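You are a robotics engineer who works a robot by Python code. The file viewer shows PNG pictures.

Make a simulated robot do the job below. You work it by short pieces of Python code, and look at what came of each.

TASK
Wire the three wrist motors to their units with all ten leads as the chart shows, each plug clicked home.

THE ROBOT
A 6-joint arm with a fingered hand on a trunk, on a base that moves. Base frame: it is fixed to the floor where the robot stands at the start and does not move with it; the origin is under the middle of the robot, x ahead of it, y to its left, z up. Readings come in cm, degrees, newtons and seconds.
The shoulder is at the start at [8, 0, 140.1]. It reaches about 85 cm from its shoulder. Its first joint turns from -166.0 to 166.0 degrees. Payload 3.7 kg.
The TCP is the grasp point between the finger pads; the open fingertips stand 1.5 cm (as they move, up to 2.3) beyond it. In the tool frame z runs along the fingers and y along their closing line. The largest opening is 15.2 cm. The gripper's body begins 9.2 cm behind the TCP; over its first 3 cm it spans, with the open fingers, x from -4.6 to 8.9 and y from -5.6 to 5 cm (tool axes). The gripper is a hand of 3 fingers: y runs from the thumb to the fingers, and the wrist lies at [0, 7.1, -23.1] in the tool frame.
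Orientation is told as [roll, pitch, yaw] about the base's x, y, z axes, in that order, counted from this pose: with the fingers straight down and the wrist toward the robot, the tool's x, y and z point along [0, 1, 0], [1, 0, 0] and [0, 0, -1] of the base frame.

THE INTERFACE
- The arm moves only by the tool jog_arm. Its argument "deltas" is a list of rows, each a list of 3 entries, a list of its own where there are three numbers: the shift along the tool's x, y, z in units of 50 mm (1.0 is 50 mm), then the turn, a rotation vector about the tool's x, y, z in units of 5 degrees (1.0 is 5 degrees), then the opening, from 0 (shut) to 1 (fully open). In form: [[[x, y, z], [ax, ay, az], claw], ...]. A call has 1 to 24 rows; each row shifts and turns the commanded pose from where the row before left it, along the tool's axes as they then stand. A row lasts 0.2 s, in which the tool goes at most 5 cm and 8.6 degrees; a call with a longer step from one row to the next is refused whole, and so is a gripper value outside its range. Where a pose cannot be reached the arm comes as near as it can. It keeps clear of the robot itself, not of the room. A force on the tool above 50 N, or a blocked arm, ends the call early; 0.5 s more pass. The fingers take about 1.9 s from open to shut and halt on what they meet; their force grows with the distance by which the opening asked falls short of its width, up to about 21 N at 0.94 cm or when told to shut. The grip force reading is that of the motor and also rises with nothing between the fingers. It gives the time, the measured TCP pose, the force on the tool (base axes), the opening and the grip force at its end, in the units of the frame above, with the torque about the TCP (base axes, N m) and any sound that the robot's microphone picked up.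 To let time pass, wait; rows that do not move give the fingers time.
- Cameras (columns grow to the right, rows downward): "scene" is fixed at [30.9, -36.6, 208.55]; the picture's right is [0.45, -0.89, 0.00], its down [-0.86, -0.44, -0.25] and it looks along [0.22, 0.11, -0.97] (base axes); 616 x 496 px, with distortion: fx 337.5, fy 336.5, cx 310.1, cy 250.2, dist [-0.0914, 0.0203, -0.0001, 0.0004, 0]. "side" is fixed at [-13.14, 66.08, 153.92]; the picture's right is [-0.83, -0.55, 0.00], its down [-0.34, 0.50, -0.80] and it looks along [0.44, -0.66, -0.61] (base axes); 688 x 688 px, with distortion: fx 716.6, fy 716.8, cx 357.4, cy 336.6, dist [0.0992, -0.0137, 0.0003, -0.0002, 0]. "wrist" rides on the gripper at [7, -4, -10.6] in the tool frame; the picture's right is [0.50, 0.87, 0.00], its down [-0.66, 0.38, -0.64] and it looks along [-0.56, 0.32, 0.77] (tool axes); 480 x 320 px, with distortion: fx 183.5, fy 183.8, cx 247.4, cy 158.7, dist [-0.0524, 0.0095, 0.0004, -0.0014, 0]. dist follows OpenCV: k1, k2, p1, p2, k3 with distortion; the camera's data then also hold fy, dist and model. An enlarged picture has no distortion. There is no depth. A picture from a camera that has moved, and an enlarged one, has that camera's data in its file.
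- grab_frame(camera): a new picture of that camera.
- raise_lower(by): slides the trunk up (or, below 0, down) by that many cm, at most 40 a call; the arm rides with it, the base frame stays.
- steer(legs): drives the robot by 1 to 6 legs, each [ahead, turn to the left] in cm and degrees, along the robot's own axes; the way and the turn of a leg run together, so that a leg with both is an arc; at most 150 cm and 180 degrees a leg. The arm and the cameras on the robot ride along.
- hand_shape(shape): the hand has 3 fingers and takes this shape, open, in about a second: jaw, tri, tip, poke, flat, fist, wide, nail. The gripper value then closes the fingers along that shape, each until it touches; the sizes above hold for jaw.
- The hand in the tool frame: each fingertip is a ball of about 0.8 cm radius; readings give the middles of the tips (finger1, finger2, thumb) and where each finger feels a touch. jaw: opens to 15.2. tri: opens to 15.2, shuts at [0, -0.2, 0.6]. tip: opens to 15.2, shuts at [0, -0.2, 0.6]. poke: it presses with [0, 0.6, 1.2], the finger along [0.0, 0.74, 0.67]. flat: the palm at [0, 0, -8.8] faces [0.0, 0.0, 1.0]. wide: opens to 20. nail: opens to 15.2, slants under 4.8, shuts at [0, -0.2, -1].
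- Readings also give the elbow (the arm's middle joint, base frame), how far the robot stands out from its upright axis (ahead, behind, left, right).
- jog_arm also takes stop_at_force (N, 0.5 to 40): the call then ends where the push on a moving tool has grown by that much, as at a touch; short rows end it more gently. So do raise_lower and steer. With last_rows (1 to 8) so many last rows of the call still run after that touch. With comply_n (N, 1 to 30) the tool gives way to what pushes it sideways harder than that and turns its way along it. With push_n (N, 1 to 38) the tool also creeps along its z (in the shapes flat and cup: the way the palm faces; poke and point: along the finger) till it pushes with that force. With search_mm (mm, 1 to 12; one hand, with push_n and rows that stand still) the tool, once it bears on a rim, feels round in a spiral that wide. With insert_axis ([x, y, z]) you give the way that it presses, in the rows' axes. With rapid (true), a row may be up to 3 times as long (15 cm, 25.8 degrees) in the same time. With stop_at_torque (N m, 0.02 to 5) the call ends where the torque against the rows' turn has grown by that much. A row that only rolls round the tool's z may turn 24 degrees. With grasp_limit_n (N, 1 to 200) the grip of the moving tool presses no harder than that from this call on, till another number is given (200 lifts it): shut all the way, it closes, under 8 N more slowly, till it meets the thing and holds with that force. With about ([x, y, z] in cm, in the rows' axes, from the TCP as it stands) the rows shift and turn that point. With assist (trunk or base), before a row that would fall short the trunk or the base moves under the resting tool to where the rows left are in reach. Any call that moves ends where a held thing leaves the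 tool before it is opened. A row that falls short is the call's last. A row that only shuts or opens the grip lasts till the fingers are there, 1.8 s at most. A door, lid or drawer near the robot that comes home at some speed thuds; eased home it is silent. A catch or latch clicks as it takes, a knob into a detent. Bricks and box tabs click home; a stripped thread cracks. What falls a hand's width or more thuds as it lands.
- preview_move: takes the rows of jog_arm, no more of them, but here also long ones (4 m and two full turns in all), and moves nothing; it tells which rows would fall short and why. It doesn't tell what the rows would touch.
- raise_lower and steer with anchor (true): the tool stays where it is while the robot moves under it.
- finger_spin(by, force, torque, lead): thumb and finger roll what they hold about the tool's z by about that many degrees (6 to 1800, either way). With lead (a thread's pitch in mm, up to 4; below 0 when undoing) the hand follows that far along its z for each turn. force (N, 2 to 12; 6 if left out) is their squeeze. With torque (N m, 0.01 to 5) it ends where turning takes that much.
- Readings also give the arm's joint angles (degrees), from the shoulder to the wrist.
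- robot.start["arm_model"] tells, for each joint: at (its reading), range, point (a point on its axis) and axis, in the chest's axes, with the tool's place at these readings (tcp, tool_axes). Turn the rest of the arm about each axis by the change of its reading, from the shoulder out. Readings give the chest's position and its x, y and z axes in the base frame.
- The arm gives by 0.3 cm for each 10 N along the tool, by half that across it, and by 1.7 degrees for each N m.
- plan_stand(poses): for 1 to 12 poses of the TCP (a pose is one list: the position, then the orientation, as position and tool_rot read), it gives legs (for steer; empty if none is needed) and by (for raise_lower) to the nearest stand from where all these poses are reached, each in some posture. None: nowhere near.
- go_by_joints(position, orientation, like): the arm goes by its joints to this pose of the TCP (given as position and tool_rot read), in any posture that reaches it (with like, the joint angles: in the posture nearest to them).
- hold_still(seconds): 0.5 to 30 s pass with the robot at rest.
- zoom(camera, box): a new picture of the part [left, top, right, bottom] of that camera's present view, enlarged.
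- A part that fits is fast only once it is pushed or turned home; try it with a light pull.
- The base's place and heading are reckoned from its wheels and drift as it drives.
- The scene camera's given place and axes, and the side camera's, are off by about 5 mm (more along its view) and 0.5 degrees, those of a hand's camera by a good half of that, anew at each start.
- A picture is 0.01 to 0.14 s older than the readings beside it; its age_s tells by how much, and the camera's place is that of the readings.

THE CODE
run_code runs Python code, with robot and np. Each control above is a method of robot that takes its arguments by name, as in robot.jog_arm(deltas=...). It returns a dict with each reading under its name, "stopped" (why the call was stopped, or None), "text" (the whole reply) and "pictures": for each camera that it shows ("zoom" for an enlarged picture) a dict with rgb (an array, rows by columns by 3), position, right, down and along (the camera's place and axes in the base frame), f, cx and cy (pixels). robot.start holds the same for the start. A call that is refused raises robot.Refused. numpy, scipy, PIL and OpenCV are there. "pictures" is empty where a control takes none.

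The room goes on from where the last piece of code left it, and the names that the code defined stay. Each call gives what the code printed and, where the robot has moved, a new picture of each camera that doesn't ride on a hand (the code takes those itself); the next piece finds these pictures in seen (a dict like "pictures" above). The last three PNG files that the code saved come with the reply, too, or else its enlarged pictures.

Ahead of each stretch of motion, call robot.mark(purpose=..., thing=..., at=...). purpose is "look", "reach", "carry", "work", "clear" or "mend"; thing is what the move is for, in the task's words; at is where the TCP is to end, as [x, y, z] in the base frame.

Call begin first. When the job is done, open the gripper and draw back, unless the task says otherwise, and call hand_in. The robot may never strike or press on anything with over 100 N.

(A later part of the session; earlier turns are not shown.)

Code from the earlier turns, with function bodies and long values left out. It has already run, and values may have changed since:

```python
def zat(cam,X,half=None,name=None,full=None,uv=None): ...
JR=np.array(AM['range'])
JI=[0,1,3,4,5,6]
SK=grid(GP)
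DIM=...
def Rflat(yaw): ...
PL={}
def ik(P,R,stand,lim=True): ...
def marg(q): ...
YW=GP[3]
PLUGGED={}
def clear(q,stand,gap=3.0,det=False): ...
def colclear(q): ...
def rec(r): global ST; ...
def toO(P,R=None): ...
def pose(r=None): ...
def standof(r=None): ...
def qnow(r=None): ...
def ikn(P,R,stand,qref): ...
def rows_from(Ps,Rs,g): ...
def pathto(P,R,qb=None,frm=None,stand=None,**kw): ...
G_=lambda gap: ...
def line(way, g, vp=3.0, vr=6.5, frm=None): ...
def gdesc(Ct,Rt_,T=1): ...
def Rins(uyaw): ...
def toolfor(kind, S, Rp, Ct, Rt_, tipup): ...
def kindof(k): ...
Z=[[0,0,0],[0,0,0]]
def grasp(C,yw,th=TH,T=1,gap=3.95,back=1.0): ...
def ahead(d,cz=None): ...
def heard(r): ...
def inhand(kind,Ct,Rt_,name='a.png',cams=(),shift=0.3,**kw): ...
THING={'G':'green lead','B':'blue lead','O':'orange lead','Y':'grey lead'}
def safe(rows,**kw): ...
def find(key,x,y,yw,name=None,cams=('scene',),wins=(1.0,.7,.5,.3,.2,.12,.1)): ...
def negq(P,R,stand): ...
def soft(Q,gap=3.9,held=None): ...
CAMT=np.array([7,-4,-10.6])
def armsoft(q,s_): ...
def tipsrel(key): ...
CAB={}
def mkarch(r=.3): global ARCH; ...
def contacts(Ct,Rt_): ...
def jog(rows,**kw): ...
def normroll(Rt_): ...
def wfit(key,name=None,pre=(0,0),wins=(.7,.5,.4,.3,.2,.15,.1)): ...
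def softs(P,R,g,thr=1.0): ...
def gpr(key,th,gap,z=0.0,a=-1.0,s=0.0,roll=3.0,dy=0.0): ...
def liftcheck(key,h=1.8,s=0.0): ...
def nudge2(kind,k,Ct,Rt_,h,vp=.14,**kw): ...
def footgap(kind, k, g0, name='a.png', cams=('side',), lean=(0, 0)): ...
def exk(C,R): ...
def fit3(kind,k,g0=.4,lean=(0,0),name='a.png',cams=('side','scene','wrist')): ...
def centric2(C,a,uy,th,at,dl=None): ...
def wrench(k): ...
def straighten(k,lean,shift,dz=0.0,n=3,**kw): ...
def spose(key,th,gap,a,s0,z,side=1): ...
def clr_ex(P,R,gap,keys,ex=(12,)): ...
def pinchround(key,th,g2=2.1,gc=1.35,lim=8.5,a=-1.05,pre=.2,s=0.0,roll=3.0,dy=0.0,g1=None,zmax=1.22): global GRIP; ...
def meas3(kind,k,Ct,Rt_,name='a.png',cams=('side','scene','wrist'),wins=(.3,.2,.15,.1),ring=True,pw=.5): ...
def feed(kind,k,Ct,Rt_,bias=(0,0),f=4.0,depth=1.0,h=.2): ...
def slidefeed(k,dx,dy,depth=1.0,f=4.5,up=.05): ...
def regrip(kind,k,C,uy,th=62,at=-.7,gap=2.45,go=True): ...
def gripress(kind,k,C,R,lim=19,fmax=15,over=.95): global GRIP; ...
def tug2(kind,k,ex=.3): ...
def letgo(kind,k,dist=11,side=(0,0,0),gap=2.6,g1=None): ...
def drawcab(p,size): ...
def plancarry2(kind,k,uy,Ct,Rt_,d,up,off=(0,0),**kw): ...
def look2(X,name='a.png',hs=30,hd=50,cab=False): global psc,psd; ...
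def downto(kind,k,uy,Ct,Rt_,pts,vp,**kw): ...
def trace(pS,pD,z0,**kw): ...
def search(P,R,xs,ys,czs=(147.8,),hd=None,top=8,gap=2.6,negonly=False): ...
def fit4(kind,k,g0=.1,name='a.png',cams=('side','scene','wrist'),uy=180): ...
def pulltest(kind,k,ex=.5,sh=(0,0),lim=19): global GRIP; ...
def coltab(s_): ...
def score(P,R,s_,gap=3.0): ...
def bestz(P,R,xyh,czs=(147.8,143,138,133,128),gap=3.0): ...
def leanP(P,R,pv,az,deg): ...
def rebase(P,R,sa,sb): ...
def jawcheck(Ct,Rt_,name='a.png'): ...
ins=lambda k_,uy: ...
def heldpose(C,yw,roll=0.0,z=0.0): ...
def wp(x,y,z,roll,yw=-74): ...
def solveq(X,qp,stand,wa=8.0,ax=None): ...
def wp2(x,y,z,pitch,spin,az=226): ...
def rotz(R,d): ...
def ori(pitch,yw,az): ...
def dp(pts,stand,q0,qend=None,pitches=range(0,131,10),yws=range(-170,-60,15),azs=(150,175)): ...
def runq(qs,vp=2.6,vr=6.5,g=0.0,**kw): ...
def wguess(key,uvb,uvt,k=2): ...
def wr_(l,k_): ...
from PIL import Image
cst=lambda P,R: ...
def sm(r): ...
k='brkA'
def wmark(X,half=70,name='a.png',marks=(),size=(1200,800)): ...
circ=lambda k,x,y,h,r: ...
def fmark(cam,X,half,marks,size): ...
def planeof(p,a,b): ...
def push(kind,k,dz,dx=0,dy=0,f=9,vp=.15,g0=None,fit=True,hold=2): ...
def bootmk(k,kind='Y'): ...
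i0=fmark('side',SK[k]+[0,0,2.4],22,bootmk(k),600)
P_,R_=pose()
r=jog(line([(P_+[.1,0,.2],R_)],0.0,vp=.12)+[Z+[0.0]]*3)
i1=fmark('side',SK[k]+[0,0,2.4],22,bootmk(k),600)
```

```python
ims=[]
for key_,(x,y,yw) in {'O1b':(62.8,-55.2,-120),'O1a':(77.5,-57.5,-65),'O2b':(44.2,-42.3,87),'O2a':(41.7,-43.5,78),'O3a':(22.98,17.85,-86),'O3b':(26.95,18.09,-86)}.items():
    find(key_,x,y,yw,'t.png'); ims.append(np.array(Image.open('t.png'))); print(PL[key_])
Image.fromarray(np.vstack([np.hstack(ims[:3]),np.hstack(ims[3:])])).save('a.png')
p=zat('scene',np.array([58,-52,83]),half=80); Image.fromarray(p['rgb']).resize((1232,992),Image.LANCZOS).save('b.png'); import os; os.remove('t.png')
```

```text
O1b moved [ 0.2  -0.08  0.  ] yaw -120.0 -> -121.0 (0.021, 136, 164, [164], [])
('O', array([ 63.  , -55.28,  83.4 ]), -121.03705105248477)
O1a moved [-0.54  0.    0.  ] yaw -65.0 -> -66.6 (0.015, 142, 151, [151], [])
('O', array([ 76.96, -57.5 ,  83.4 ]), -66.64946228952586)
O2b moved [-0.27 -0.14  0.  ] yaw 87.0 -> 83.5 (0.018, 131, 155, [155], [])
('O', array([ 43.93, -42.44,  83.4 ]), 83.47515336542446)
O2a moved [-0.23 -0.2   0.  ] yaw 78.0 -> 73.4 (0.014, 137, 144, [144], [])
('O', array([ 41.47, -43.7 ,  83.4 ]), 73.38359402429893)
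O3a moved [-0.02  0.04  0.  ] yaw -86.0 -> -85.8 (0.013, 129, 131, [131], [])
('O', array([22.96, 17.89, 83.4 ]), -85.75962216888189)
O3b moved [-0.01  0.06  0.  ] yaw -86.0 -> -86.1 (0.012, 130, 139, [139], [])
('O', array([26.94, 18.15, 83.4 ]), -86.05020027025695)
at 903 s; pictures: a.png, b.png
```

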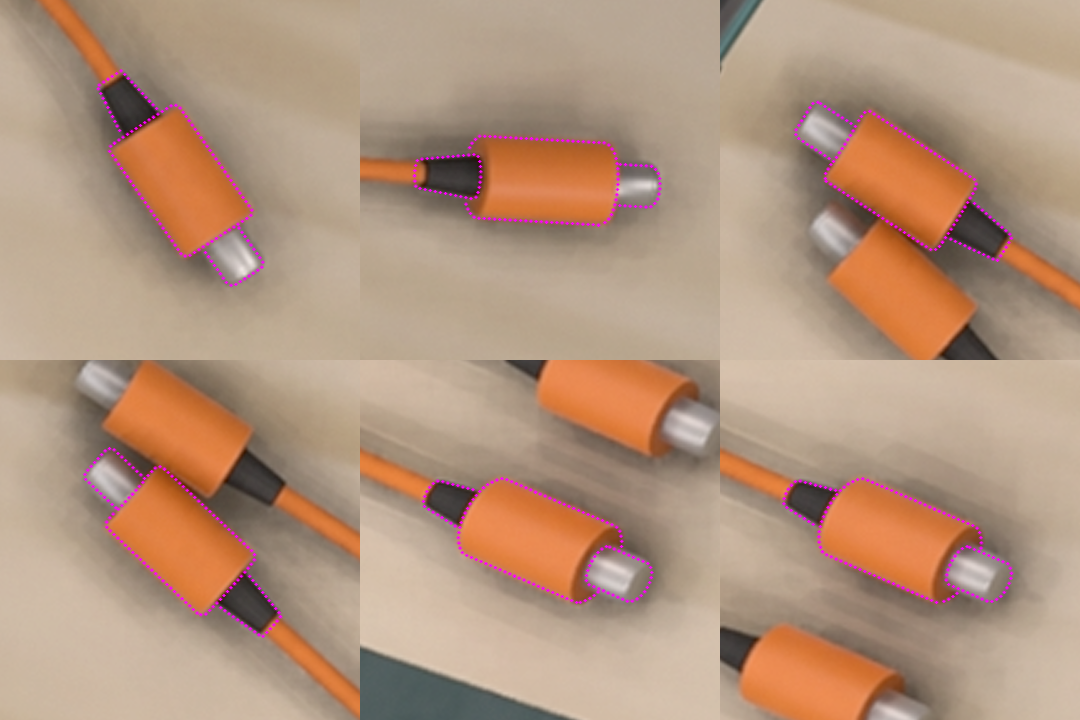

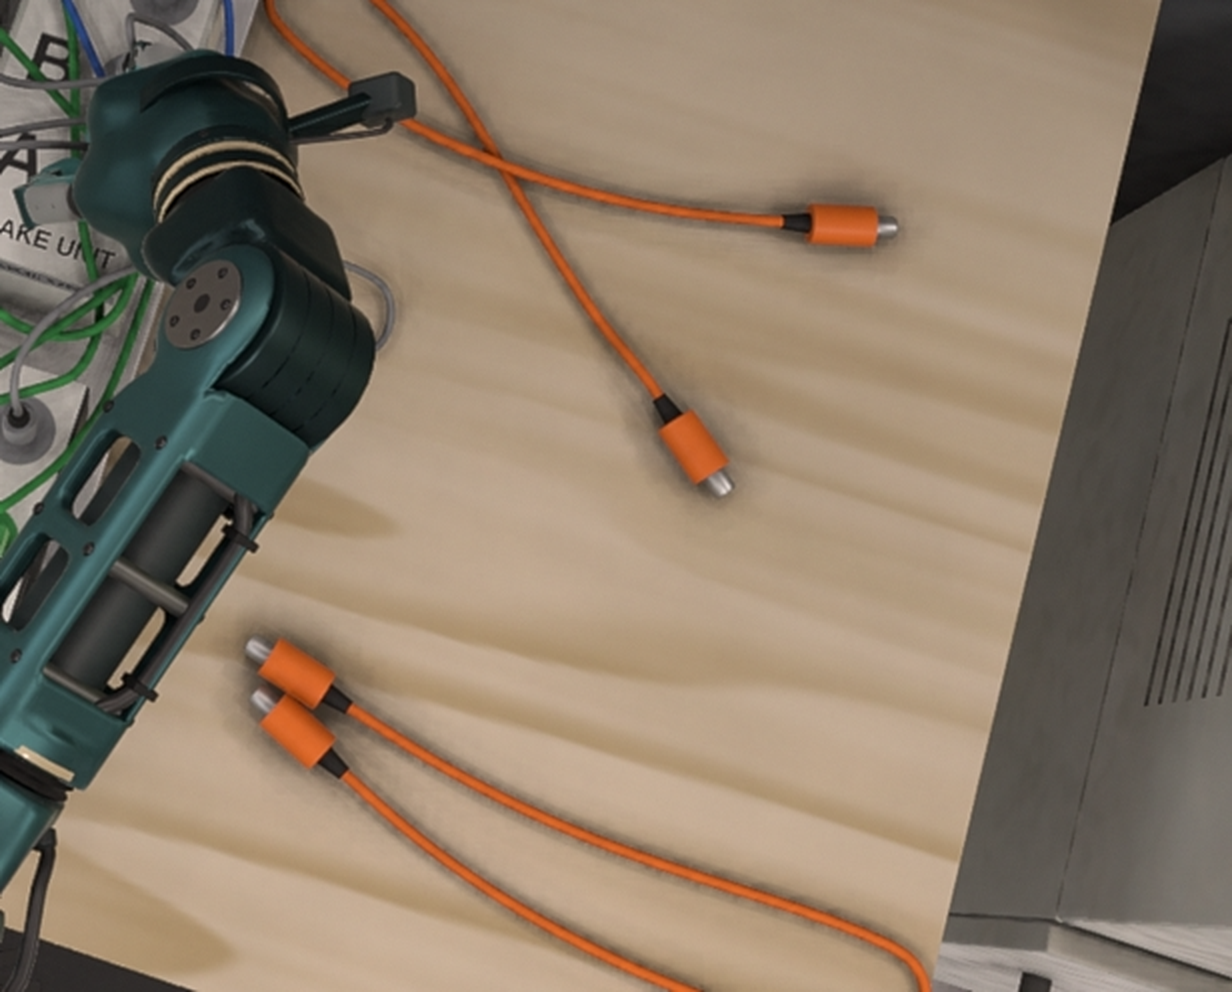

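```python
PLUGGED['brkA']='Y'
Pg,Rg=gpr('O1b',48,2.27,-.25,-1.0,0,3); Co=Rg.T@(PL['O1b'][1]-Pg); Ro_=normroll(Rg.T@Rflat(PL['O1b'][2])); print(Co,Ro_.round(2))
S0=standof(); print(S0)
ds=(-16,-8,0,6,12,18,24)
print(ds,'coltab',[round(coltab(ahead(d)),1) for d in ds])
def tab2(name,P,R,ds=ds,czs=(147.8,143,138,133,128)):
    o=[]
    for d in ds:
        s=ahead(d); sc_,cz=bestz(P,R,s[:3],czs); o.append('%4.0f@%3.0f'%(sc_,cz) if sc_>-50 else '   --   ')
    print('%-16s'%name,' '.join(o))
for key_ in ['O1b','O1a','O2b','O2a']:
    for th in (48,55): tab2(key_+' %d'%th,*gpr(key_,th,2.9,-.25,-1.0,0,3))
for k_ in ['twist_pow','bend_pow','roll_pow','ampA','ampB','ampC']:
    for uy_ in (135,180,205,230,255,280): tab2(k_+' %d'%uy_,*toolfor('O',SK[k_],Rins(YW+uy_),Co,Ro_,-.5))
```

```text
[-0.15 -0.1   1.24] [[ 0.58  0.5   0.64]
 [ 0.33 -0.87  0.37]
 [ 0.74 -0.   -0.67]]
(np.float64(6.721349913586906), np.float64(-34.40228602938636), 36.14911151608441, np.float64(147.325119304719))
(-16, -8, 0, 6, 12, 18, 24) coltab [np.float64(36.1), np.float64(29.1), np.float64(22.0), np.float64(16.7), np.float64(11.4), np.float64(6.0), np.float64(0.7)]
O1b 48              --       --       6@128    9@133   10@138    9@143   18@143
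O1b 55              --       --       --       1@133    0@138    6@138    9@143
O1a 48              --       --      20@128   24@133   20@138   21@138   14@143
O1a 55              --       --      23@128   22@133   21@138   14@138   16@143
O2b 48              --       3@138    --       --       7@143    --       --   
O2b 55              --       --       4@138    --       --       2@138    --   
O2a 48              6@138    --       5@143    3@143    5@143    9@143    --   
O2a 55              --       --       --       --       --       --       --   
twist_pow 135       --       --       --       --       --       --       --   
twist_pow 180      21@148  -22@133    --       7@138    --       --       --   
twist_pow 205       4@128  -37@148   14@143   14@143  -22@143    --       --   
twist_pow 230      13@148    8@148   35@148    8@148  -26@148    --       --   
twist_pow 255      36@148   35@148   24@148   10@148    --       --       --   
twist_pow 280      34@148   23@148   10@148    --       --       --       --   
bend_pow 135        1@148    --       --       --       --       --       --   
bend_pow 180       29@148   21@148    3@148    --       --       --       --   
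bend_pow 205       25@148    0@128  -41@148    7@148    --       --       --   
bend_pow 230       18@133  -24@133  -49@133   25@148    --       --       --   
bend_pow 255       23@148   12@148    3@133   24@148    3@148    --       --   
bend_pow 280       37@148   37@148   28@148   16@148    0@148    --       --   
roll_pow 135        --       --       --       --       --       --       --   
roll_pow 180       22@148   13@148    2@148    --       --       --       --   
roll_pow 205       49@148   34@148   14@133   12@148    --       --       --   
roll_pow 230       49@148   11@133  -28@148  -23@138    9@148    --       --   
roll_pow 255       17@128   12@133  -30@133    --       6@138    --       --   
roll_pow 280       26@148   26@148   13@148   -7@133  -14@148    5@148    --   
ampA 135            --       --       --       2@148    --       --       --   
ampA 180           28@133   30@143   30@148   30@148   26@148   18@148    2@133
ampA 205           25@143   25@148   25@138   25@148   12@138  -12@133  -50@148
ampA 230           23@143   23@148   23@143   23@148   10@133  -17@133  -46@148
ampA 255            8@143   25@148   14@148   15@148   19@148   12@148    5@138
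ampA 280            --      14@133   14@143   14@148   14@138   14@148   14@148
ampB 135            --       --       --       --       --       --       --   
ampB 180            2@128   26@138   30@148   28@148   26@148   25@148    8@138
ampB 205           25@133   25@148   25@148   25@148   25@148    8@133  -27@133
ampB 230           23@138   23@148   23@148   23@148   23@148    8@133  -14@133
ampB 255           10@133   20@143   22@148   18@148   19@148   23@148   17@148
ampB 280            --      13@128   13@143   13@138   13@143   13@148   13@148
ampC 135            --       --       --       --       --       --       --   
ampC 180            --      27@133   29@143   30@148   28@148   26@148   20@148
ampC 205           18@128   25@143   25@143   25@148   25@148   21@143    2@133
ampC 230           21@128   21@138   21@143   21@143   20@148   16@143    3@138
ampC 255            --      16@138   17@148   17@148   17@148   17@148   17@148
ampC 280            --       --      13@133   13@143   13@148   13@148   13@148
at 903 s; pictures: none, as the robot has not moved
```

```python
def allq(name,P,R,sts):
    for s_ in sts:
        for q in ik(P,R,s_):
            c=clear(q,s_,2.9); print('%-12s'%name,np.round(s_).astype(int),q.round().astype(int),'marg %.0f col %.1f arm %.1f hand %.1f soft %.1f'%(marg(q),colclear(q),c[0],c[1],armsoft(q,s_)))
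allq('O1b',*gpr('O1b',48,2.9,-.25,-1,0,3),[ahead(0,128),ahead(3,130),ahead(6,133),ahead(6,128)])
allq('O1a',*gpr('O1a',48,2.9,-.25,-1,0,3),[ahead(0,128),ahead(3,130),ahead(6,133)])
for key_ in ['O2b','O2a']:
    allq(key_,*gpr(key_,48,2.9,-.25,-1,0,3),[ahead(-16,138),ahead(-8,138),ahead(0,143),ahead(0,135),ahead(6,143)])
    allq(key_+' T0',*grasp(PL[key_][1],PL[key_][2],48,0,2.9,1.0),[ahead(-16,138),ahead(-8,138),ahead(0,143),ahead(0,135),ahead(6,143)])
print(JR)
```

```text
O1b          [  7 -34  36 128] [ 46  44   0  45 -37 -64 166] marg 6 col 25.6 arm 7.2 hand -0.3 soft 1.8
O1b          [  9 -33  36 130] [ 48  39   0  51 -36 -63 164] marg 8 col 23.3 arm 6.4 hand -0.3 soft 0.8
O1b          [ 12 -31  36 133] [ 51  35   0  52 -36 -59 163] marg 9 col 21.2 arm 7.0 hand -0.3 soft 0.8
O1b          [ 12 -31  36 128] [ 51  34   0  65 -33 -69 156] marg 16 col 20.9 arm 2.5 hand -0.3 soft -1.9
O1a          [  7 -34  36 128] [ 54  49   0  36  11 -42  89] marg 20 col 24.8 arm 11.3 hand -0.3 soft 6.2
O1a          [  9 -33  36 130] [ 57  44   0  41  13 -43  86] marg 25 col 22.6 arm 10.3 hand -0.3 soft 5.1
O1a          [ 12 -31  36 133] [ 60  41   0  40  17 -40  80] marg 24 col 20.9 arm 11.0 hand -0.3 soft 5.2
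O1a          [ 12 -31  36 133] [  60   41    0   40 -163   40 -100] marg 1 col 20.9 arm 11.0 hand -0.3 soft 5.2
O2b          [  0 -39  36 138] [  66   46    0   19    6 -108  -68] marg 3 col 20.6 arm 14.6 hand -0.3 soft 21.0
O2b T0       [  7 -34  36 135] [ -93  -60    0   26 -130 -111   25] marg 4 col 14.7 arm 7.4 hand 0.0 soft 22.9
O2a          [ -6 -44  36 138] [  62   42    0   26   15 -109  -54] marg 6 col 20.6 arm 14.6 hand -0.3 soft 24.4
O2a          [  7 -34  36 143] [  81   32    0   35    2 -110  -73] marg 5 col 11.8 arm 14.6 hand -0.3 soft 19.6
O2a          [ 12 -31  36 143] [  89   30    0   38   -4 -112  -81] marg 3 col 9.0 arm 14.6 hand -0.3 soft 16.7
O2a T0       [  0 -39  36 138] [ -96  -57    0   29 -119 -102   24] marg 9 col 15.1 arm 7.4 hand 0.0 soft 28.4
[[-164.  164.]
 [ -66.  124.]
 [   0.    0.]
 [   2.  147.]
 [-164.  164.]
 [-115.   55.]
 [-172.  172.]]
at 903 s; pictures: none, as the robot has not moved
```

```python
import time; t0=time.time()
def grid(P,R,xs,ys,hd=36,czs=(147.8,143,138,133,128)):
    print('     '+' '.join('%7d'%y for y in ys))
    for x in xs:
        o=[]
        for y in ys:
            if coltab((x,y,hd,140))<3: o.append('   xx  '); continue
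            sc_,cz=bestz(P,R,(x,y,hd),czs); o.append('%3.0f@%3.0f'%(sc_,cz) if sc_>-50 else '   --  ')
        print('%4d'%x,' '.join(o))
xs=(-10,-4,2,8,14,20); ys=(-28,-34,-40,-46,-52,-58,-64)
print('O2b'); grid(*gpr('O2b',47,2.9,-.25,-1,0,3),xs,ys,hd=20)
print('O2a'); grid(*gpr('O2a',47,2.9,-.25,-1,0,3),xs,ys,hd=20)
print(time.time()-t0)
```

```text
O2b
         -28     -34     -40     -46     -52     -58     -64
 -10    --      --      --      --      --     3@133   6@133
  -4    --      --      --     2@138    --      --     3@138
   2    --      --     5@143   3@143   1@143   9@148   9@148
   8    --     3@143  10@148   8@148   7@148   9@148  13@148
  14   4@143  12@148   4@148   1@148   2@148   5@148  10@148
  20  13@148   5@148   1@148    --      --     4@148  10@148
O2a
         -28     -34     -40     -46     -52     -58     -64
 -10    --      --      --      --     5@138   5@138   8@138
  -4    --      --      --     8@143   6@143   7@143  10@143
   2   3@138   4@143    --    13@148  10@148  12@148  16@148
   8   2@143    --     7@148   4@148   4@148   8@148  13@148
  14    --     7@148   1@148    --     1@148   6@148  13@148
  20  13@148   4@148    --      --     0@148   5@148  -2@148
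0.47229623794555664
at 903 s; pictures: none, as the robot has not moved
```

```python
def row(k_,uy_,sts,Ct_=None,Rt2=None,up=-.5):
    P,R=toolfor(kindof(k_),SK[k_],Rins(YW+uy_),Co if Ct_ is None else Ct_,Ro_ if Rt2 is None else Rt2,up); o=[]
    for s_ in sts:
        q=negq(P,R,s_)
        o.append('%3.0f %-26s'%(score(P,R,s_),'%d %d %d | %d %d %d'%tuple(q[JI].round())) if q is not None else ' '*30)
    print('%-9s %3d'%(k_,uy_),'|'.join(o))
sts=[ahead(0,147.8),ahead(-8,147.8),ahead(-16,147.8),(2,-46,36,147.8)]
for k_ in ['twist_pow','bend_pow']:
    for uy_ in range(45,301,15): row(k_,uy_,sts)
```

```text
twist_pow  45                               |                              |                              |                              
twist_pow  60                               |                              |                              |                              
twist_pow  75                               |                              |                              |                              
twist_pow  90                               |                              |                              |                              
twist_pow 105                               |                              |                              |                              
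twist_pow 120                               |                              |                              |                              
twist_pow 135                               |                              |                              |                              
twist_pow 150                               |  6 -17 -8 94 | -67 -109 -40  | 11 -13 6 79 | -67 -104 -40   |                              
twist_pow 165 -31 -27 -28 109 | -66 -102 -37|  4 -16 -16 101 | -69 -93 -45 | 26 -12 -3 90 | -69 -89 -48   |  9 -30 -8 94 | -67 -106 -41  
twist_pow 180 -59 -20 -36 112 | -71 -79 -40 |-24 -9 -24 106 | -71 -72 -50  | 21 -6 -11 97 | -69 -70 -55   |  6 -28 -16 101 | -69 -90 -46 
twist_pow 195 -57 27 -41 113 | -80 -21 -54  |-42 9 -29 109 | -70 -40 -61   |  2 5 -16 101 | -66 -46 -66   |-21 -19 -24 106 | -71 -67 -52 
twist_pow 210  26 78 -37 112 | 75 -42 129   |-28 35 -29 109 | 3 -11 -145   | -1 21 -18 102 | -40 -20 -99  |-40 0 -28 109 | -67 -35 -65   
twist_pow 225  35 87 -29 109 | 72 -66 127   |  0 54 -24 107 | 65 -36 145   |                              |-31 24 -28 109 | 23 -12 -166  
twist_pow 240  35 86 -21 104 | 70 -80 125   | 20 61 -17 102 | 69 -57 136   | 26 44 -9 95 | 63 -42 146     | -6 41 -22 106 | 65 -38 144   
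twist_pow 255  24 82 -12 98 | 69 -91 124    | 35 63 -8 94 | 69 -73 131     | 36 49 -1 87 | 68 -60 136     | 18 47 -15 100 | 68 -59 136   
twist_pow 270  15 76 -5 91 | 68 -100 120    | 30 61 0 85 | 69 -85 126      | 41 49 9 75 | 70 -74 128      | 38 49 -6 92 | 69 -74 130     
twist_pow 285   7 70 3 83 | 66 -108 116     | 19 58 9 75 | 68 -96 119      | 30 48 19 61 | 70 -85 119     | 29 47 3 83 | 69 -86 125      
twist_pow 300   0 64 9 74 | 64 -115 110     | 11 53 18 62 | 66 -104 112    | 23 45 31 39 | 67 -92 106     | 19 43 11 71 | 68 -96 118     
bend_pow   45                               |                              |                              |                              
bend_pow   60                               |                              |                              |                              
bend_pow   75                               |                              |                              |                              
bend_pow   90                               |                              |                              |                              
bend_pow  105                               |                              |                              |                              
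bend_pow  120                               |                              |                              |                              
bend_pow  135                               |                              |  1 -23 37 27 | -49 -114 -9   |                              
bend_pow  150                               |                              |  3 -25 22 56 | -61 -112 -28  |                              
bend_pow  165                               |  6 -32 -2 88 | -67 -109 -40  | 14 -26 11 72 | -67 -101 -40  |  1 -40 9 75 | -64 -114 -34   
bend_pow  180   3 -46 -21 104 | -66 -106 -38| 21 -32 -10 96 | -69 -94 -46  | 29 -24 2 84 | -69 -86 -48    | 13 -40 0 86 | -68 -102 -43   
bend_pow  195 -20 -43 -29 109 | -69 -89 -42 | -1 -26 -18 103 | -70 -74 -52 | 39 -18 -6 92 | -69 -68 -56   | 30 -37 -9 95 | -69 -85 -49   
bend_pow  210 -54 -26 -36 112 | -74 -58 -47 |-23 -12 -24 106 | -69 -47 -61 | 20 -8 -11 97 | -64 -44 -68   |  8 -30 -16 101 | -69 -64 -56 
bend_pow  225 -64 19 -38 112 | -4 -5 -138   |-29 8 -25 107 | -39 -17 -100  | 15 5 -13 98 | -39 -21 -100   |-11 -16 -20 104 | -63 -37 -70 
bend_pow  240 -22 48 -32 110 | 72 -43 133   |-12 26 -22 105 | 55 -26 158   |                              |-13 2 -20 104 | -9 -15 -132   
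bend_pow  255   2 55 -24 107 | 71 -65 129   | 12 36 -15 100 | 66 -48 141   | 23 26 -4 90 | 62 -40 149     |  4 16 -16 101 | 56 -30 156   
bend_pow  270  18 55 -16 101 | 70 -79 127   | 36 40 -7 93 | 69 -66 134     | 36 30 4 81 | 68 -57 136      | 29 23 -9 95 | 66 -51 141     
bend_pow  285  24 51 -8 94 | 69 -91 124     | 34 39 2 84 | 70 -79 128      | 34 32 14 68 | 71 -71 127     | 34 26 0 86 | 69 -67 133      
bend_pow  300  15 46 0 85 | 68 -100 120     | 25 37 11 72 | 69 -90 121     | 26 31 25 49 | 71 -81 115     | 26 25 9 75 | 70 -80 125
at 903 s; pictures: none, as the robot has not moved
```

```python
old=dict(PLUGGED); PLUGGED.update(ampA='O',ampC='O',twist_pow='O',bend_pow='O')
for uy_ in range(180,301,15):
    P,R=toolfor('O',SK['ampB'],Rins(YW+uy_),Co,Ro_,-1.3)
    print(uy_,softs(P,R,2.3,.3),'| open',softs(P,R,3.1,-9)[1])
PLUGGED.clear(); PLUGGED.update(old)
```

```text
180 ({}, {'units': (-0.6, 0), 'ampA': (-2.0, 1)}) | open {'units': (-0.9, 0), 'ampA': (-2.0, 1)}
195 ({}, {'units': (-0.6, 0), 'ampA': (-0.9, 1)}) | open {'units': (-0.9, 0), 'ampA': (-0.8, 1)}
210 ({'G1': (-1.3, 20)}, {'units': (-0.6, 0), 'encA': (1.6, 20), 'ampA': (0.4, 1)}) | open {'units': (-0.9, 0), 'encA': (1.6, 20), 'ampA': (0.5, 1), 'ampC': (1.9, 12)}
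225 ({'G3': (-0.1, 20), 'Yp': (-0.4, 20)}, {'units': (-0.6, 0), 'ampA': (1.2, 7), 'ampC': (1.6, 12)}) | open {'units': (-0.9, 0), 'ampA': (1.3, 7), 'ampC': (1.3, 12)}
240 ({'G3': (-0.6, 20), 'Yp': (-0.1, 21)}, {'units': (-0.6, 0), 'encA': (1.2, 4), 'ampA': (0.3, 7), 'ampC': (1.0, 13)}) | open {'units': (-0.9, 0), 'encA': (1.1, 4), 'ampA': (0.4, 7), 'ampC': (0.8, 13)}
255 ({}, {'units': (-0.6, 0), 'encC': (1.8, 20), 'encB': (1.2, 4), 'encA': (1.5, 4), 'ampA': (-0.3, 7), 'ampC': (0.1, 13)}) | open {'units': (-0.9, 0), 'encC': (1.8, 20), 'encB': (1.2, 4), 'encA': (1.4, 4), 'ampA': (-0.4, 7), 'ampC': (-0.1, 13)}
270 ({'G3': (0.2, 5), 'G2': (-0.2, 20)}, {'units': (-0.6, 0), 'encL': (2.0, 20), 'encC': (1.9, 20), 'encB': (0.0, 4), 'ampA': (-0.4, 7), 'ampC': (-0.4, 13)}) | open {'units': (-0.9, 0), 'encL': (2.0, 20), 'encC': (1.9, 20), 'encB': (-0.1, 4), 'ampA': (-0.6, 7), 'ampC': (-0.6, 13)}
285 ({'Bb': (0.1, 20)}, {'units': (-0.6, 0), 'encL': (1.5, 20), 'encC': (1.5, 4), 'encB': (1.2, 4), 'ampA': (0.1, 7), 'ampC': (-0.3, 13)}) | open {'units': (-0.9, 0), 'encL': (1.5, 20), 'encC': (1.4, 4), 'encB': (1.2, 4), 'ampA': (-0.1, 7), 'ampC': (-0.4, 13)}
300 ({'B': (0.3, 20)}, {'units': (-0.6, 0), 'encC': (1.2, 4), 'ampA': (0.9, 7), 'ampC': (0.3, 13)}) | open {'units': (-0.9, 0), 'encC': (1.1, 4), 'ampA': (0.8, 7), 'ampC': (0.4, 13)}
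at 903 s; pictures: none, as the robot has not moved
```

```python
P0_,R_=pose(); F=np.array(ST['mean force'])
Pa=P0_+[0,0,F[2]/18]; P1=Pa+[0,0,1.0]-R_[:,2]*.4; P2=Pa-R_[:,2]*7+[0,-1,2.5]
q2=ikn(P2,R_,standof(),qnow()); print(P2,q2.round(),marg(q2))
key='O1a'; DZ=standof()[3]-129.5
Pg,Rg=gpr(key,49,3.3,2.1,-1.15); sl=ahead(0,129.5)
for z_,g_ in ((2.1,3.3),(-.3,2.7)):
    P,R=gpr(key,49,g_,z_,-1.15); q=negq(P,R,sl); print(q.round(),score(P,R,sl),armsoft(q,sl))
CAB['Y3']=np.array([[59.6,-23.8,98],[59.5,-23,103],[58,-19,106],[56,-15,104],[53,-15,98],[50,-17,94]],float); mkarch()
Ps,Rs,Q=pathto(Pg+[0,0,DZ],Rg,qb=negq(Pg+[0,0,DZ],Rg,standof()),frm=(P2,R_,q2),gap=3.0,extra=8,hm=2.6)
print(np.c_[Ps,Ps+Rs@CAMT,Q[:,JI],soft(Q,3)].round().astype(int)[::2])
row('bend_pow',270,[ahead(0,c) for c in (147.8,144,140,136)]); row('bend_pow',280,[ahead(0,c) for c in (147.8,144,140,136)]); row('bend_pow',290,[ahead(0,c) for c in (147.8,144,140,136)])
```

```text
[ 59.03 -27.66 104.68] [ 49.  17.   0. 100.  38. -77. 161.] 10.676595892585539
[ 54.  47.   0.  41.   9. -44.  91.] 24.588901258741927 6.470444791410141
[ 54.  50.   0.  30.  11. -36.  89.] 13.774747948931836 7.231966897138283
rows 13 len 34 arm clr 19.7 hand clr 6.1 margin 10.7 zmax 105 q [ 49.  17.   0. 100.  38. -77. 161.] [ 54.  47.   0.  41.   9. -44.  91.]
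[[ 59 -28 105  64 -37 113  49  17 100  38 -77 161   0]
 [ 61 -32 105  66 -39 114  51  21  96  35 -80 152   3]
 [ 64 -37 104  70 -42 115  51  27  89  29 -78 140   8]
 [ 68 -42 104  73 -44 116  52  32  79  24 -74 128  13]
 [ 71 -47 104  76 -46 116  52  37  68  18 -67 116  17]
 [ 74 -52 104  79 -47 116  52  42  56  14 -58 104  18]
 [ 76 -56 105  80 -49 115  53  46  43  10 -46  93  20]]
bend_pow  270  18 55 -16 101 | 70 -79 127   | 16 55 -17 110 | 69 -82 135   | 16 55 -17 119 | 68 -85 143   | 19 55 -16 127 | 67 -89 151   
bend_pow  280  28 53 -10 96 | 69 -87 125    | 25 53 -11 105 | 69 -90 133   | 22 53 -11 114 | 69 -93 141   | 19 53 -10 122 | 70 -96 149   
bend_pow  290  21 50 -5 91 | 69 -94 123     | 18 50 -6 100 | 70 -97 131    | 15 50 -6 109 | 71 -100 139   | 13 50 -4 116 | 72 -102 147
at 903 s; pictures: none, as the robot has not moved
```

```python
robot.mark(purpose='clear',thing='grey lead (brake unit port A)',at=toO(P2).tolist())
rows=line([(Pa,R_)],0.0,vp=1)+[Z+[G_(2.2)]]*2+line([(P1,R_),(P2,R_)],[G_(2.2),G_(2.6)],vp=[.7,1.8],frm=(Pa,R_))
r=jog(rows); GRIP=G_(2.6); print(r['force'],heard(r),r.get('touch'))
look2(SK['brkA']+[-2,0,5],'a.png',hs=36,hd=60)
C2,R2=fit3('Y','brkA',.0,(0,0),name='b.png')
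```

```text
[0.0, 0.5, -0.2] [] None
rings {'brkB': 27, 'brkA': 25, 'brkC': 60, 'encB': 53, 'encC': 35, 'encL': 40} res 0.006 seen-read [-0.02 -0.07 -0.07] rot [ 0.25  0.01 -0.71]
foot [-0.01 -0.01  0.04] lean [ 1.1 -1.5] (0.019, 212, 251, [93, 49, 109], [[-0.01, -0.0], [0.04, 0.07]])
theta 68.3 side 2.0 roll -0.8 tips(a,s,u) [[-8.52, -0.26, 5.57], [-9.77, -2.12, 2.62], [-9.85, 1.62, 2.61]] []
at 906 s; pictures: scene, side, a.png, b.png
```

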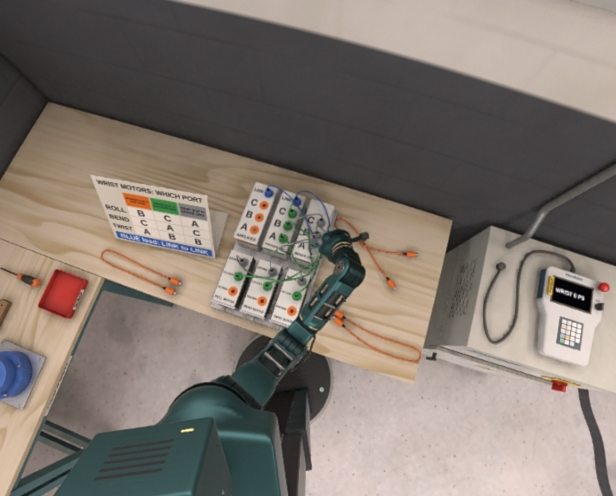

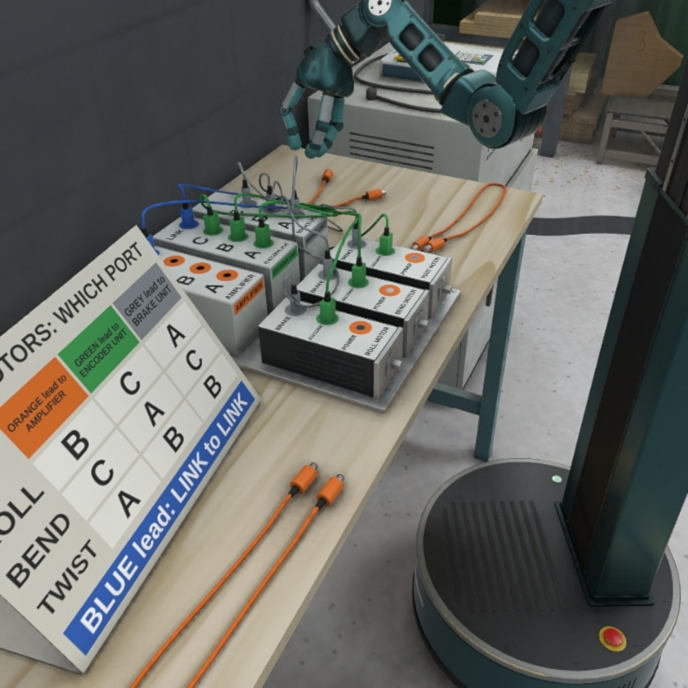

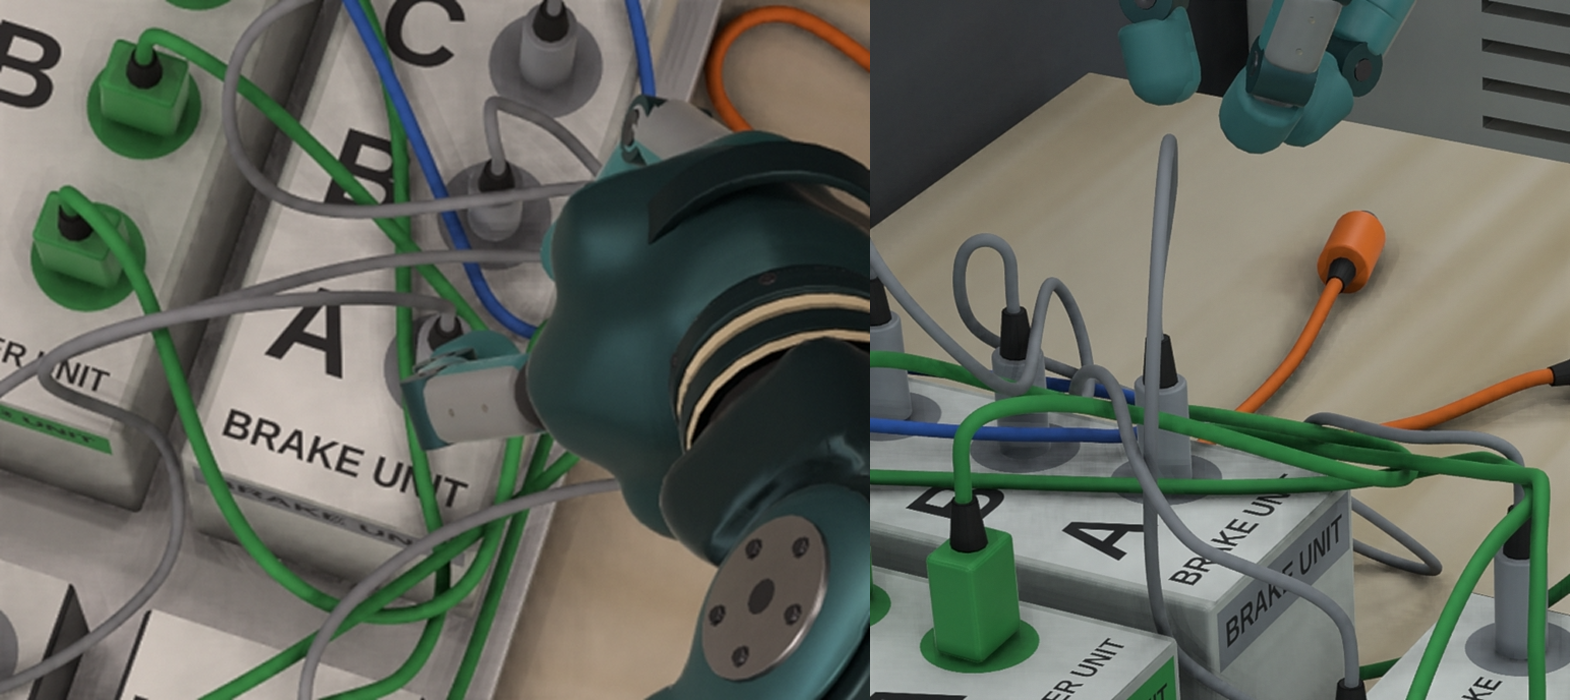

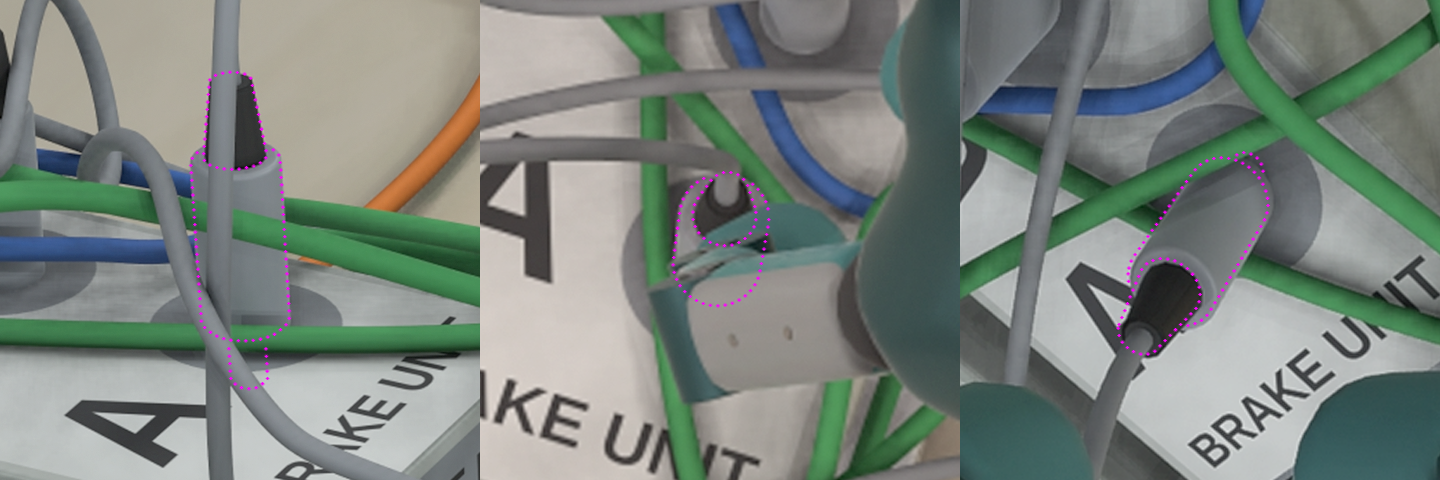

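```python
key='O1a'; PL[key]=('O',PL[key][1]+[.4,0,0],PL[key][2]); DZ=standof()[3]-128
Pg,Rg=gpr(key,49,3.3,2.3,-1.15)
Ps,Rs,Q=pathto(Pg+[0,0,DZ],Rg,qb=negq(Pg+[0,0,DZ],Rg,standof()),gap=3.0,extra=8,hm=2.6)
robot.mark(purpose='reach',thing=THING['O'],at=toO(Pg-[0,0,2.5]).tolist())
r=safe(rows_from(Ps,Rs,G_(3.3))); GRIP=G_(3.3); print(r['force'],pose()[0]-Pg,standof())
if not r['stopped']:
    r=rec(robot.raise_lower(by=float(-(pose()[0][2]-Pg[2])))); print(r['stopped'],r['force'],pose()[0]-Pg,standof(),qnow())
    wfit(key,'a.png',wins=(.9,.6,.45,.3,.2,.15,.1)); print(tipsrel(key))
```

```text
rows 13 len 34 arm clr 19.9 hand clr 6.4 margin 10.6 zmax 107 q [ 49.  17.   0. 100.  38. -77. 161.] [ 53.  48.   0.  42.   9. -47.  92.]
[0.2, 0.5, -0.1] [-0.01  0.04 19.37] (np.float64(6.581313091525371), np.float64(-34.433973333712125), 36.14911151608441, np.float64(147.4087627072875))
None [0.3, 0.1, -0.5] [-0.08 -0.09  0.12] (np.float64(6.691313091525371), np.float64(-34.48397333371212), 36.14911151608441, np.float64(128.08876270728751)) [ 53.4  48.    0.   42.6   8.3 -47.   91.7]
O1a moved [-0.01  0.07  0.  ] yaw -66.6 -> -66.3 (0.012, 100, 115, [115], [])
[[1.29, -0.24, 6.31], [-1.02, -2.24, 3.5], [-1.03, 1.99, 3.62]]
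at 911 s; pictures: scene, side, a.png
```

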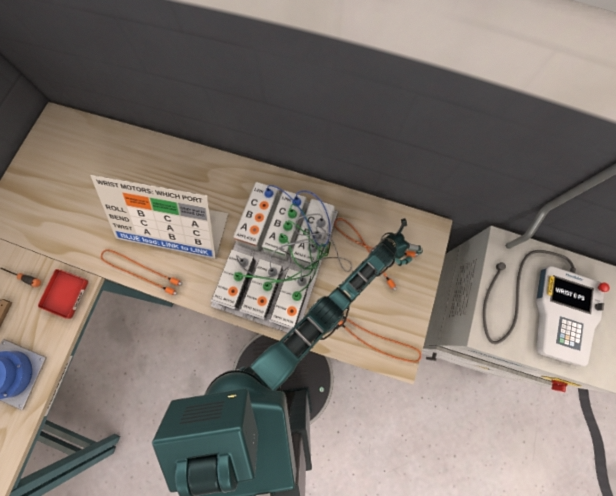

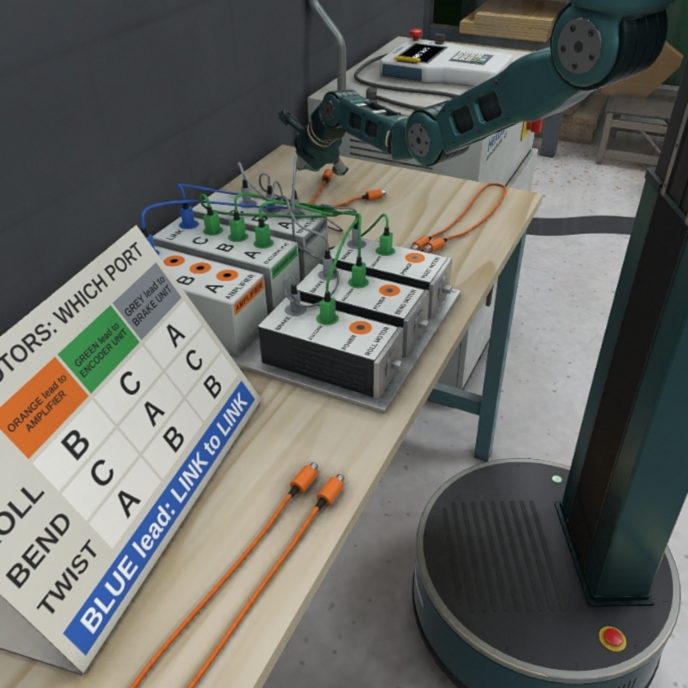

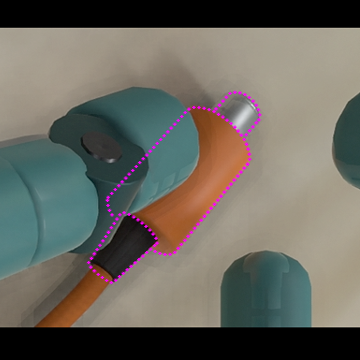

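```python
r=jog(line([gpr(key,48,2.9,.55,-1.1,0,3,1)],G_(2.9),vp=.55),stop_at_force=2.5); print(r['force'],r.get('touch'))
wfit(key,'a.png',wins=(.4,.3,.2,.15,.1)); print(tipsrel(key))
```

```text
[0.2, -0.4, -0.6] None
O1a moved [0.03 0.11 0.  ] yaw -66.3 -> -65.9 (0.021, 117, 136, [136], [])
[[1.06, -0.33, 3.9], [-1.13, -2.07, 1.21], [-1.16, 1.8, 1.47]]
at 913 s; pictures: scene, side, a.png
```

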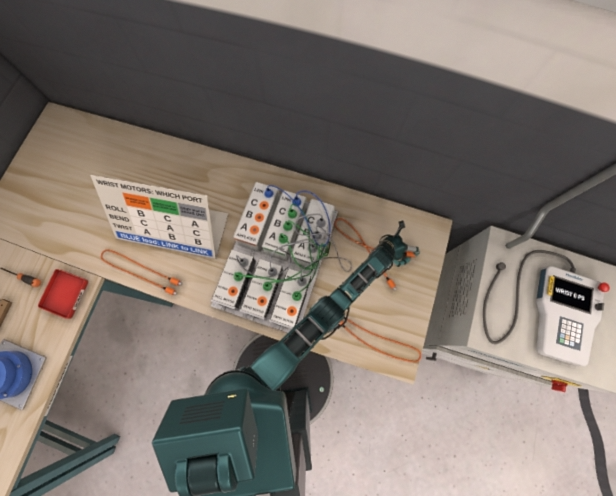

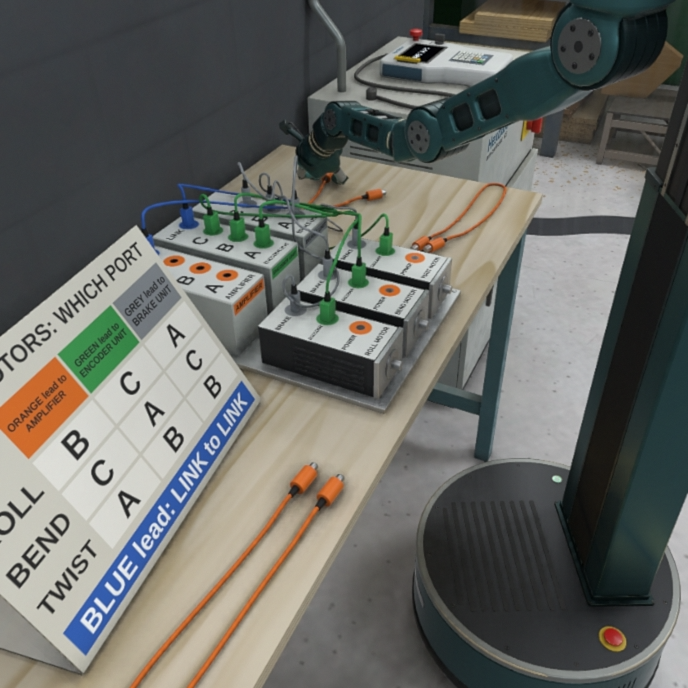

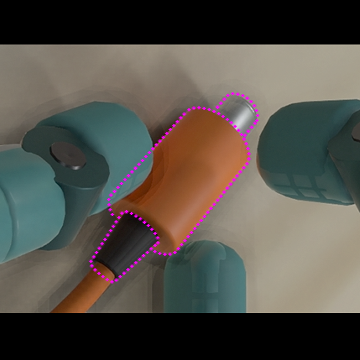

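```python
ok=pinchround(key,48,g2=2.9,gc=1.5,lim=12,a=-1.1,dy=1,pre=.2,roll=2.5)
if ok:
    robot.mark(purpose='carry',thing=THING['O'],at=toO(SK['bend_pow']+[0,0,3]).tolist())
    Ct,Rt_=liftcheck(key); print(sm(ST))
```

```text
STOPPED: stopped in row 8: the force on the tool changed by as much as was aske
[[1.28, 0.18, 3.36], [-0.96, -1.64, 0.72], [-1.09, 2.1, 0.88]] [0.5, 0.8, -0.6] [None, [-2.68, 0.94, 1.11], None] 3.74
[[0.15, -0.04, 2.68], [-0.96, -1.54, 0.78], [-0.95, 1.53, 1.07]] [-0.48, -0.08, 3.06] [[0.47, 0.88, 1.11], [-1.36, 0.42, 0.56], [-0.34, -1.28, 0.49]] 2.05 11.9 3.08
[0.9, 0.3, -0.1] 2.06 8.5 3.08
in hand [-0.39 -0.07  1.73] (0.107, 42, 104, [104], []) theta 46.9 side 3.2 roll -9.6 tips(a,s,u) [[-0.26, -0.25, 2.07], [-1.16, -1.57, 0.07], [-1.26, 1.43, 0.74]]
2.06 8.5 [([0.34, -0.21, 1.26], 80), ([-1.1, -0.94, 0.31], 18), ([-1.24, 0.91, 0.59], 33)]
theta 46.9 side 3.2 roll -3.0 tips(a,s,u) [[-0.26, -0.01, 2.08], [-1.16, -1.55, 0.25], [-1.26, 1.51, 0.57]]
(918.2, 3.08, np.float64(1.88), 2.06, 8.5, [True, True, True], [76.6, -56.5, 85.8], [[0.83, 0.51, 0.12], [-1.65, 0.9, 0.59], [0.03, -1.68, 0.54]])
at 918 s; pictures: scene, side, a.png
```

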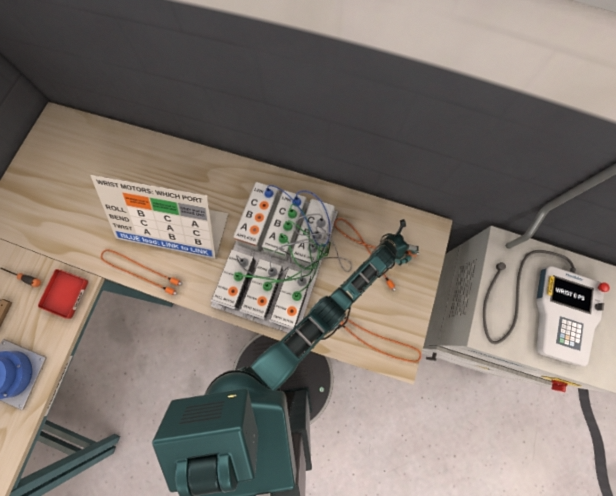

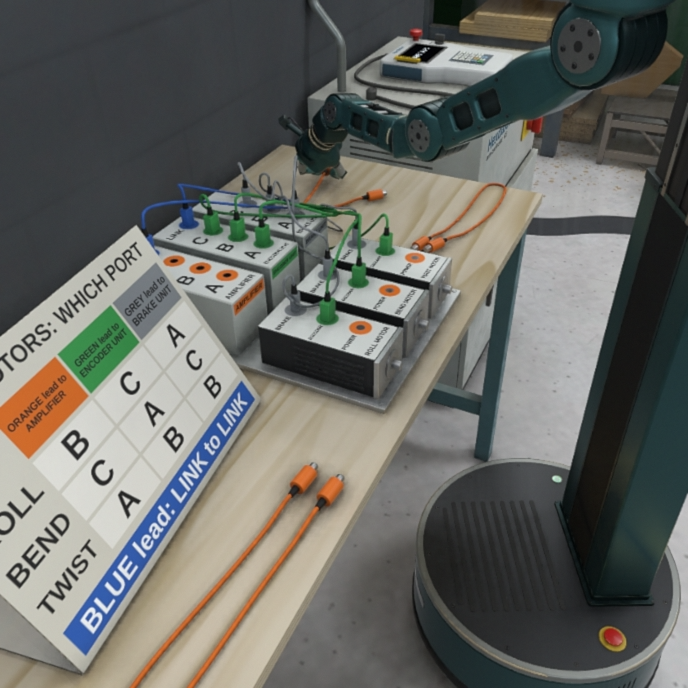

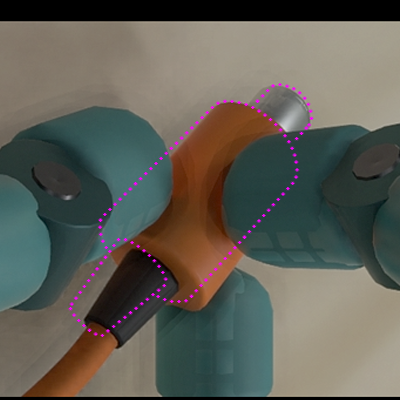

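```python
Cb,Rb=Co+[0,0,.1],Ro_
Ct,Rt_=inhand('O',Cb,Rb,name='a.png',wins=(.6,.45,.3,.2,.15,.1)); Rt_=normroll(Rt_); print(gdesc(Ct,Rt_),contacts(Ct,Rt_))
```

```text
in hand [-0.27 -0.01  1.45] (0.008, 97, 107, [107], []) theta 51.9 side 1.8 roll -7.5 tips(a,s,u) [[-0.3, -0.14, 1.78], [-1.09, -1.49, -0.24], [-1.12, 1.53, 0.32]]
theta 51.9 side 1.8 roll -1.4 tips(a,s,u) [[-0.3, 0.05, 1.78], [-1.09, -1.51, -0.08], [-1.12, 1.56, 0.15]] [([0.35, -0.19, 1.02], 79), ([-1.02, -0.9, -0.04], -3), ([-1.13, 0.96, 0.19], 11)]
at 918 s; pictures: a.png
```

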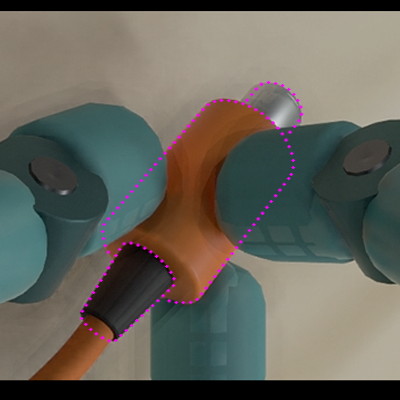

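```python
r=rec(robot.raise_lower(by=float(147.4-standof()[3]))); print(r['stopped'],r['force'],sm(r),standof())
Ct,Rt_=inhand('O',Ct,Rt_,name='a.png',wins=(.4,.3,.2,.15,.1)); Rt_=normroll(Rt_); print(gdesc(Ct,Rt_))
look2(np.array([64,-44,90]),'b.png',hs=62,hd=95)
```

```text
None [-0.9, -0.2, -0.9] (921.5, 3.17, np.float64(2.06), 2.11, 5.1, [False, True, True], [76.6, -56.6, 105.1], [[1.24, 0.65, 0.36], [-1.65, 0.9, 0.59], [-0.06, -1.84, 0.62]]) (np.float64(6.681313091525372), np.float64(-34.48397333371212), 36.14911151608441, np.float64(147.3787627072875))
in hand [-0.22  0.04  1.43] (0.011, 106, 111, [111], []) theta 44.4 side 1.6 roll -4.7 tips(a,s,u) [[0.36, 0.06, 1.87], [-1.13, -1.49, -0.09], [-1.19, 1.67, 0.16]]
theta 44.4 side 1.6 roll -1.6 tips(a,s,u) [[0.36, 0.16, 1.87], [-1.13, -1.49, -0.01], [-1.19, 1.67, 0.07]]
at 922 s; pictures: scene, side, a.png, b.png
```

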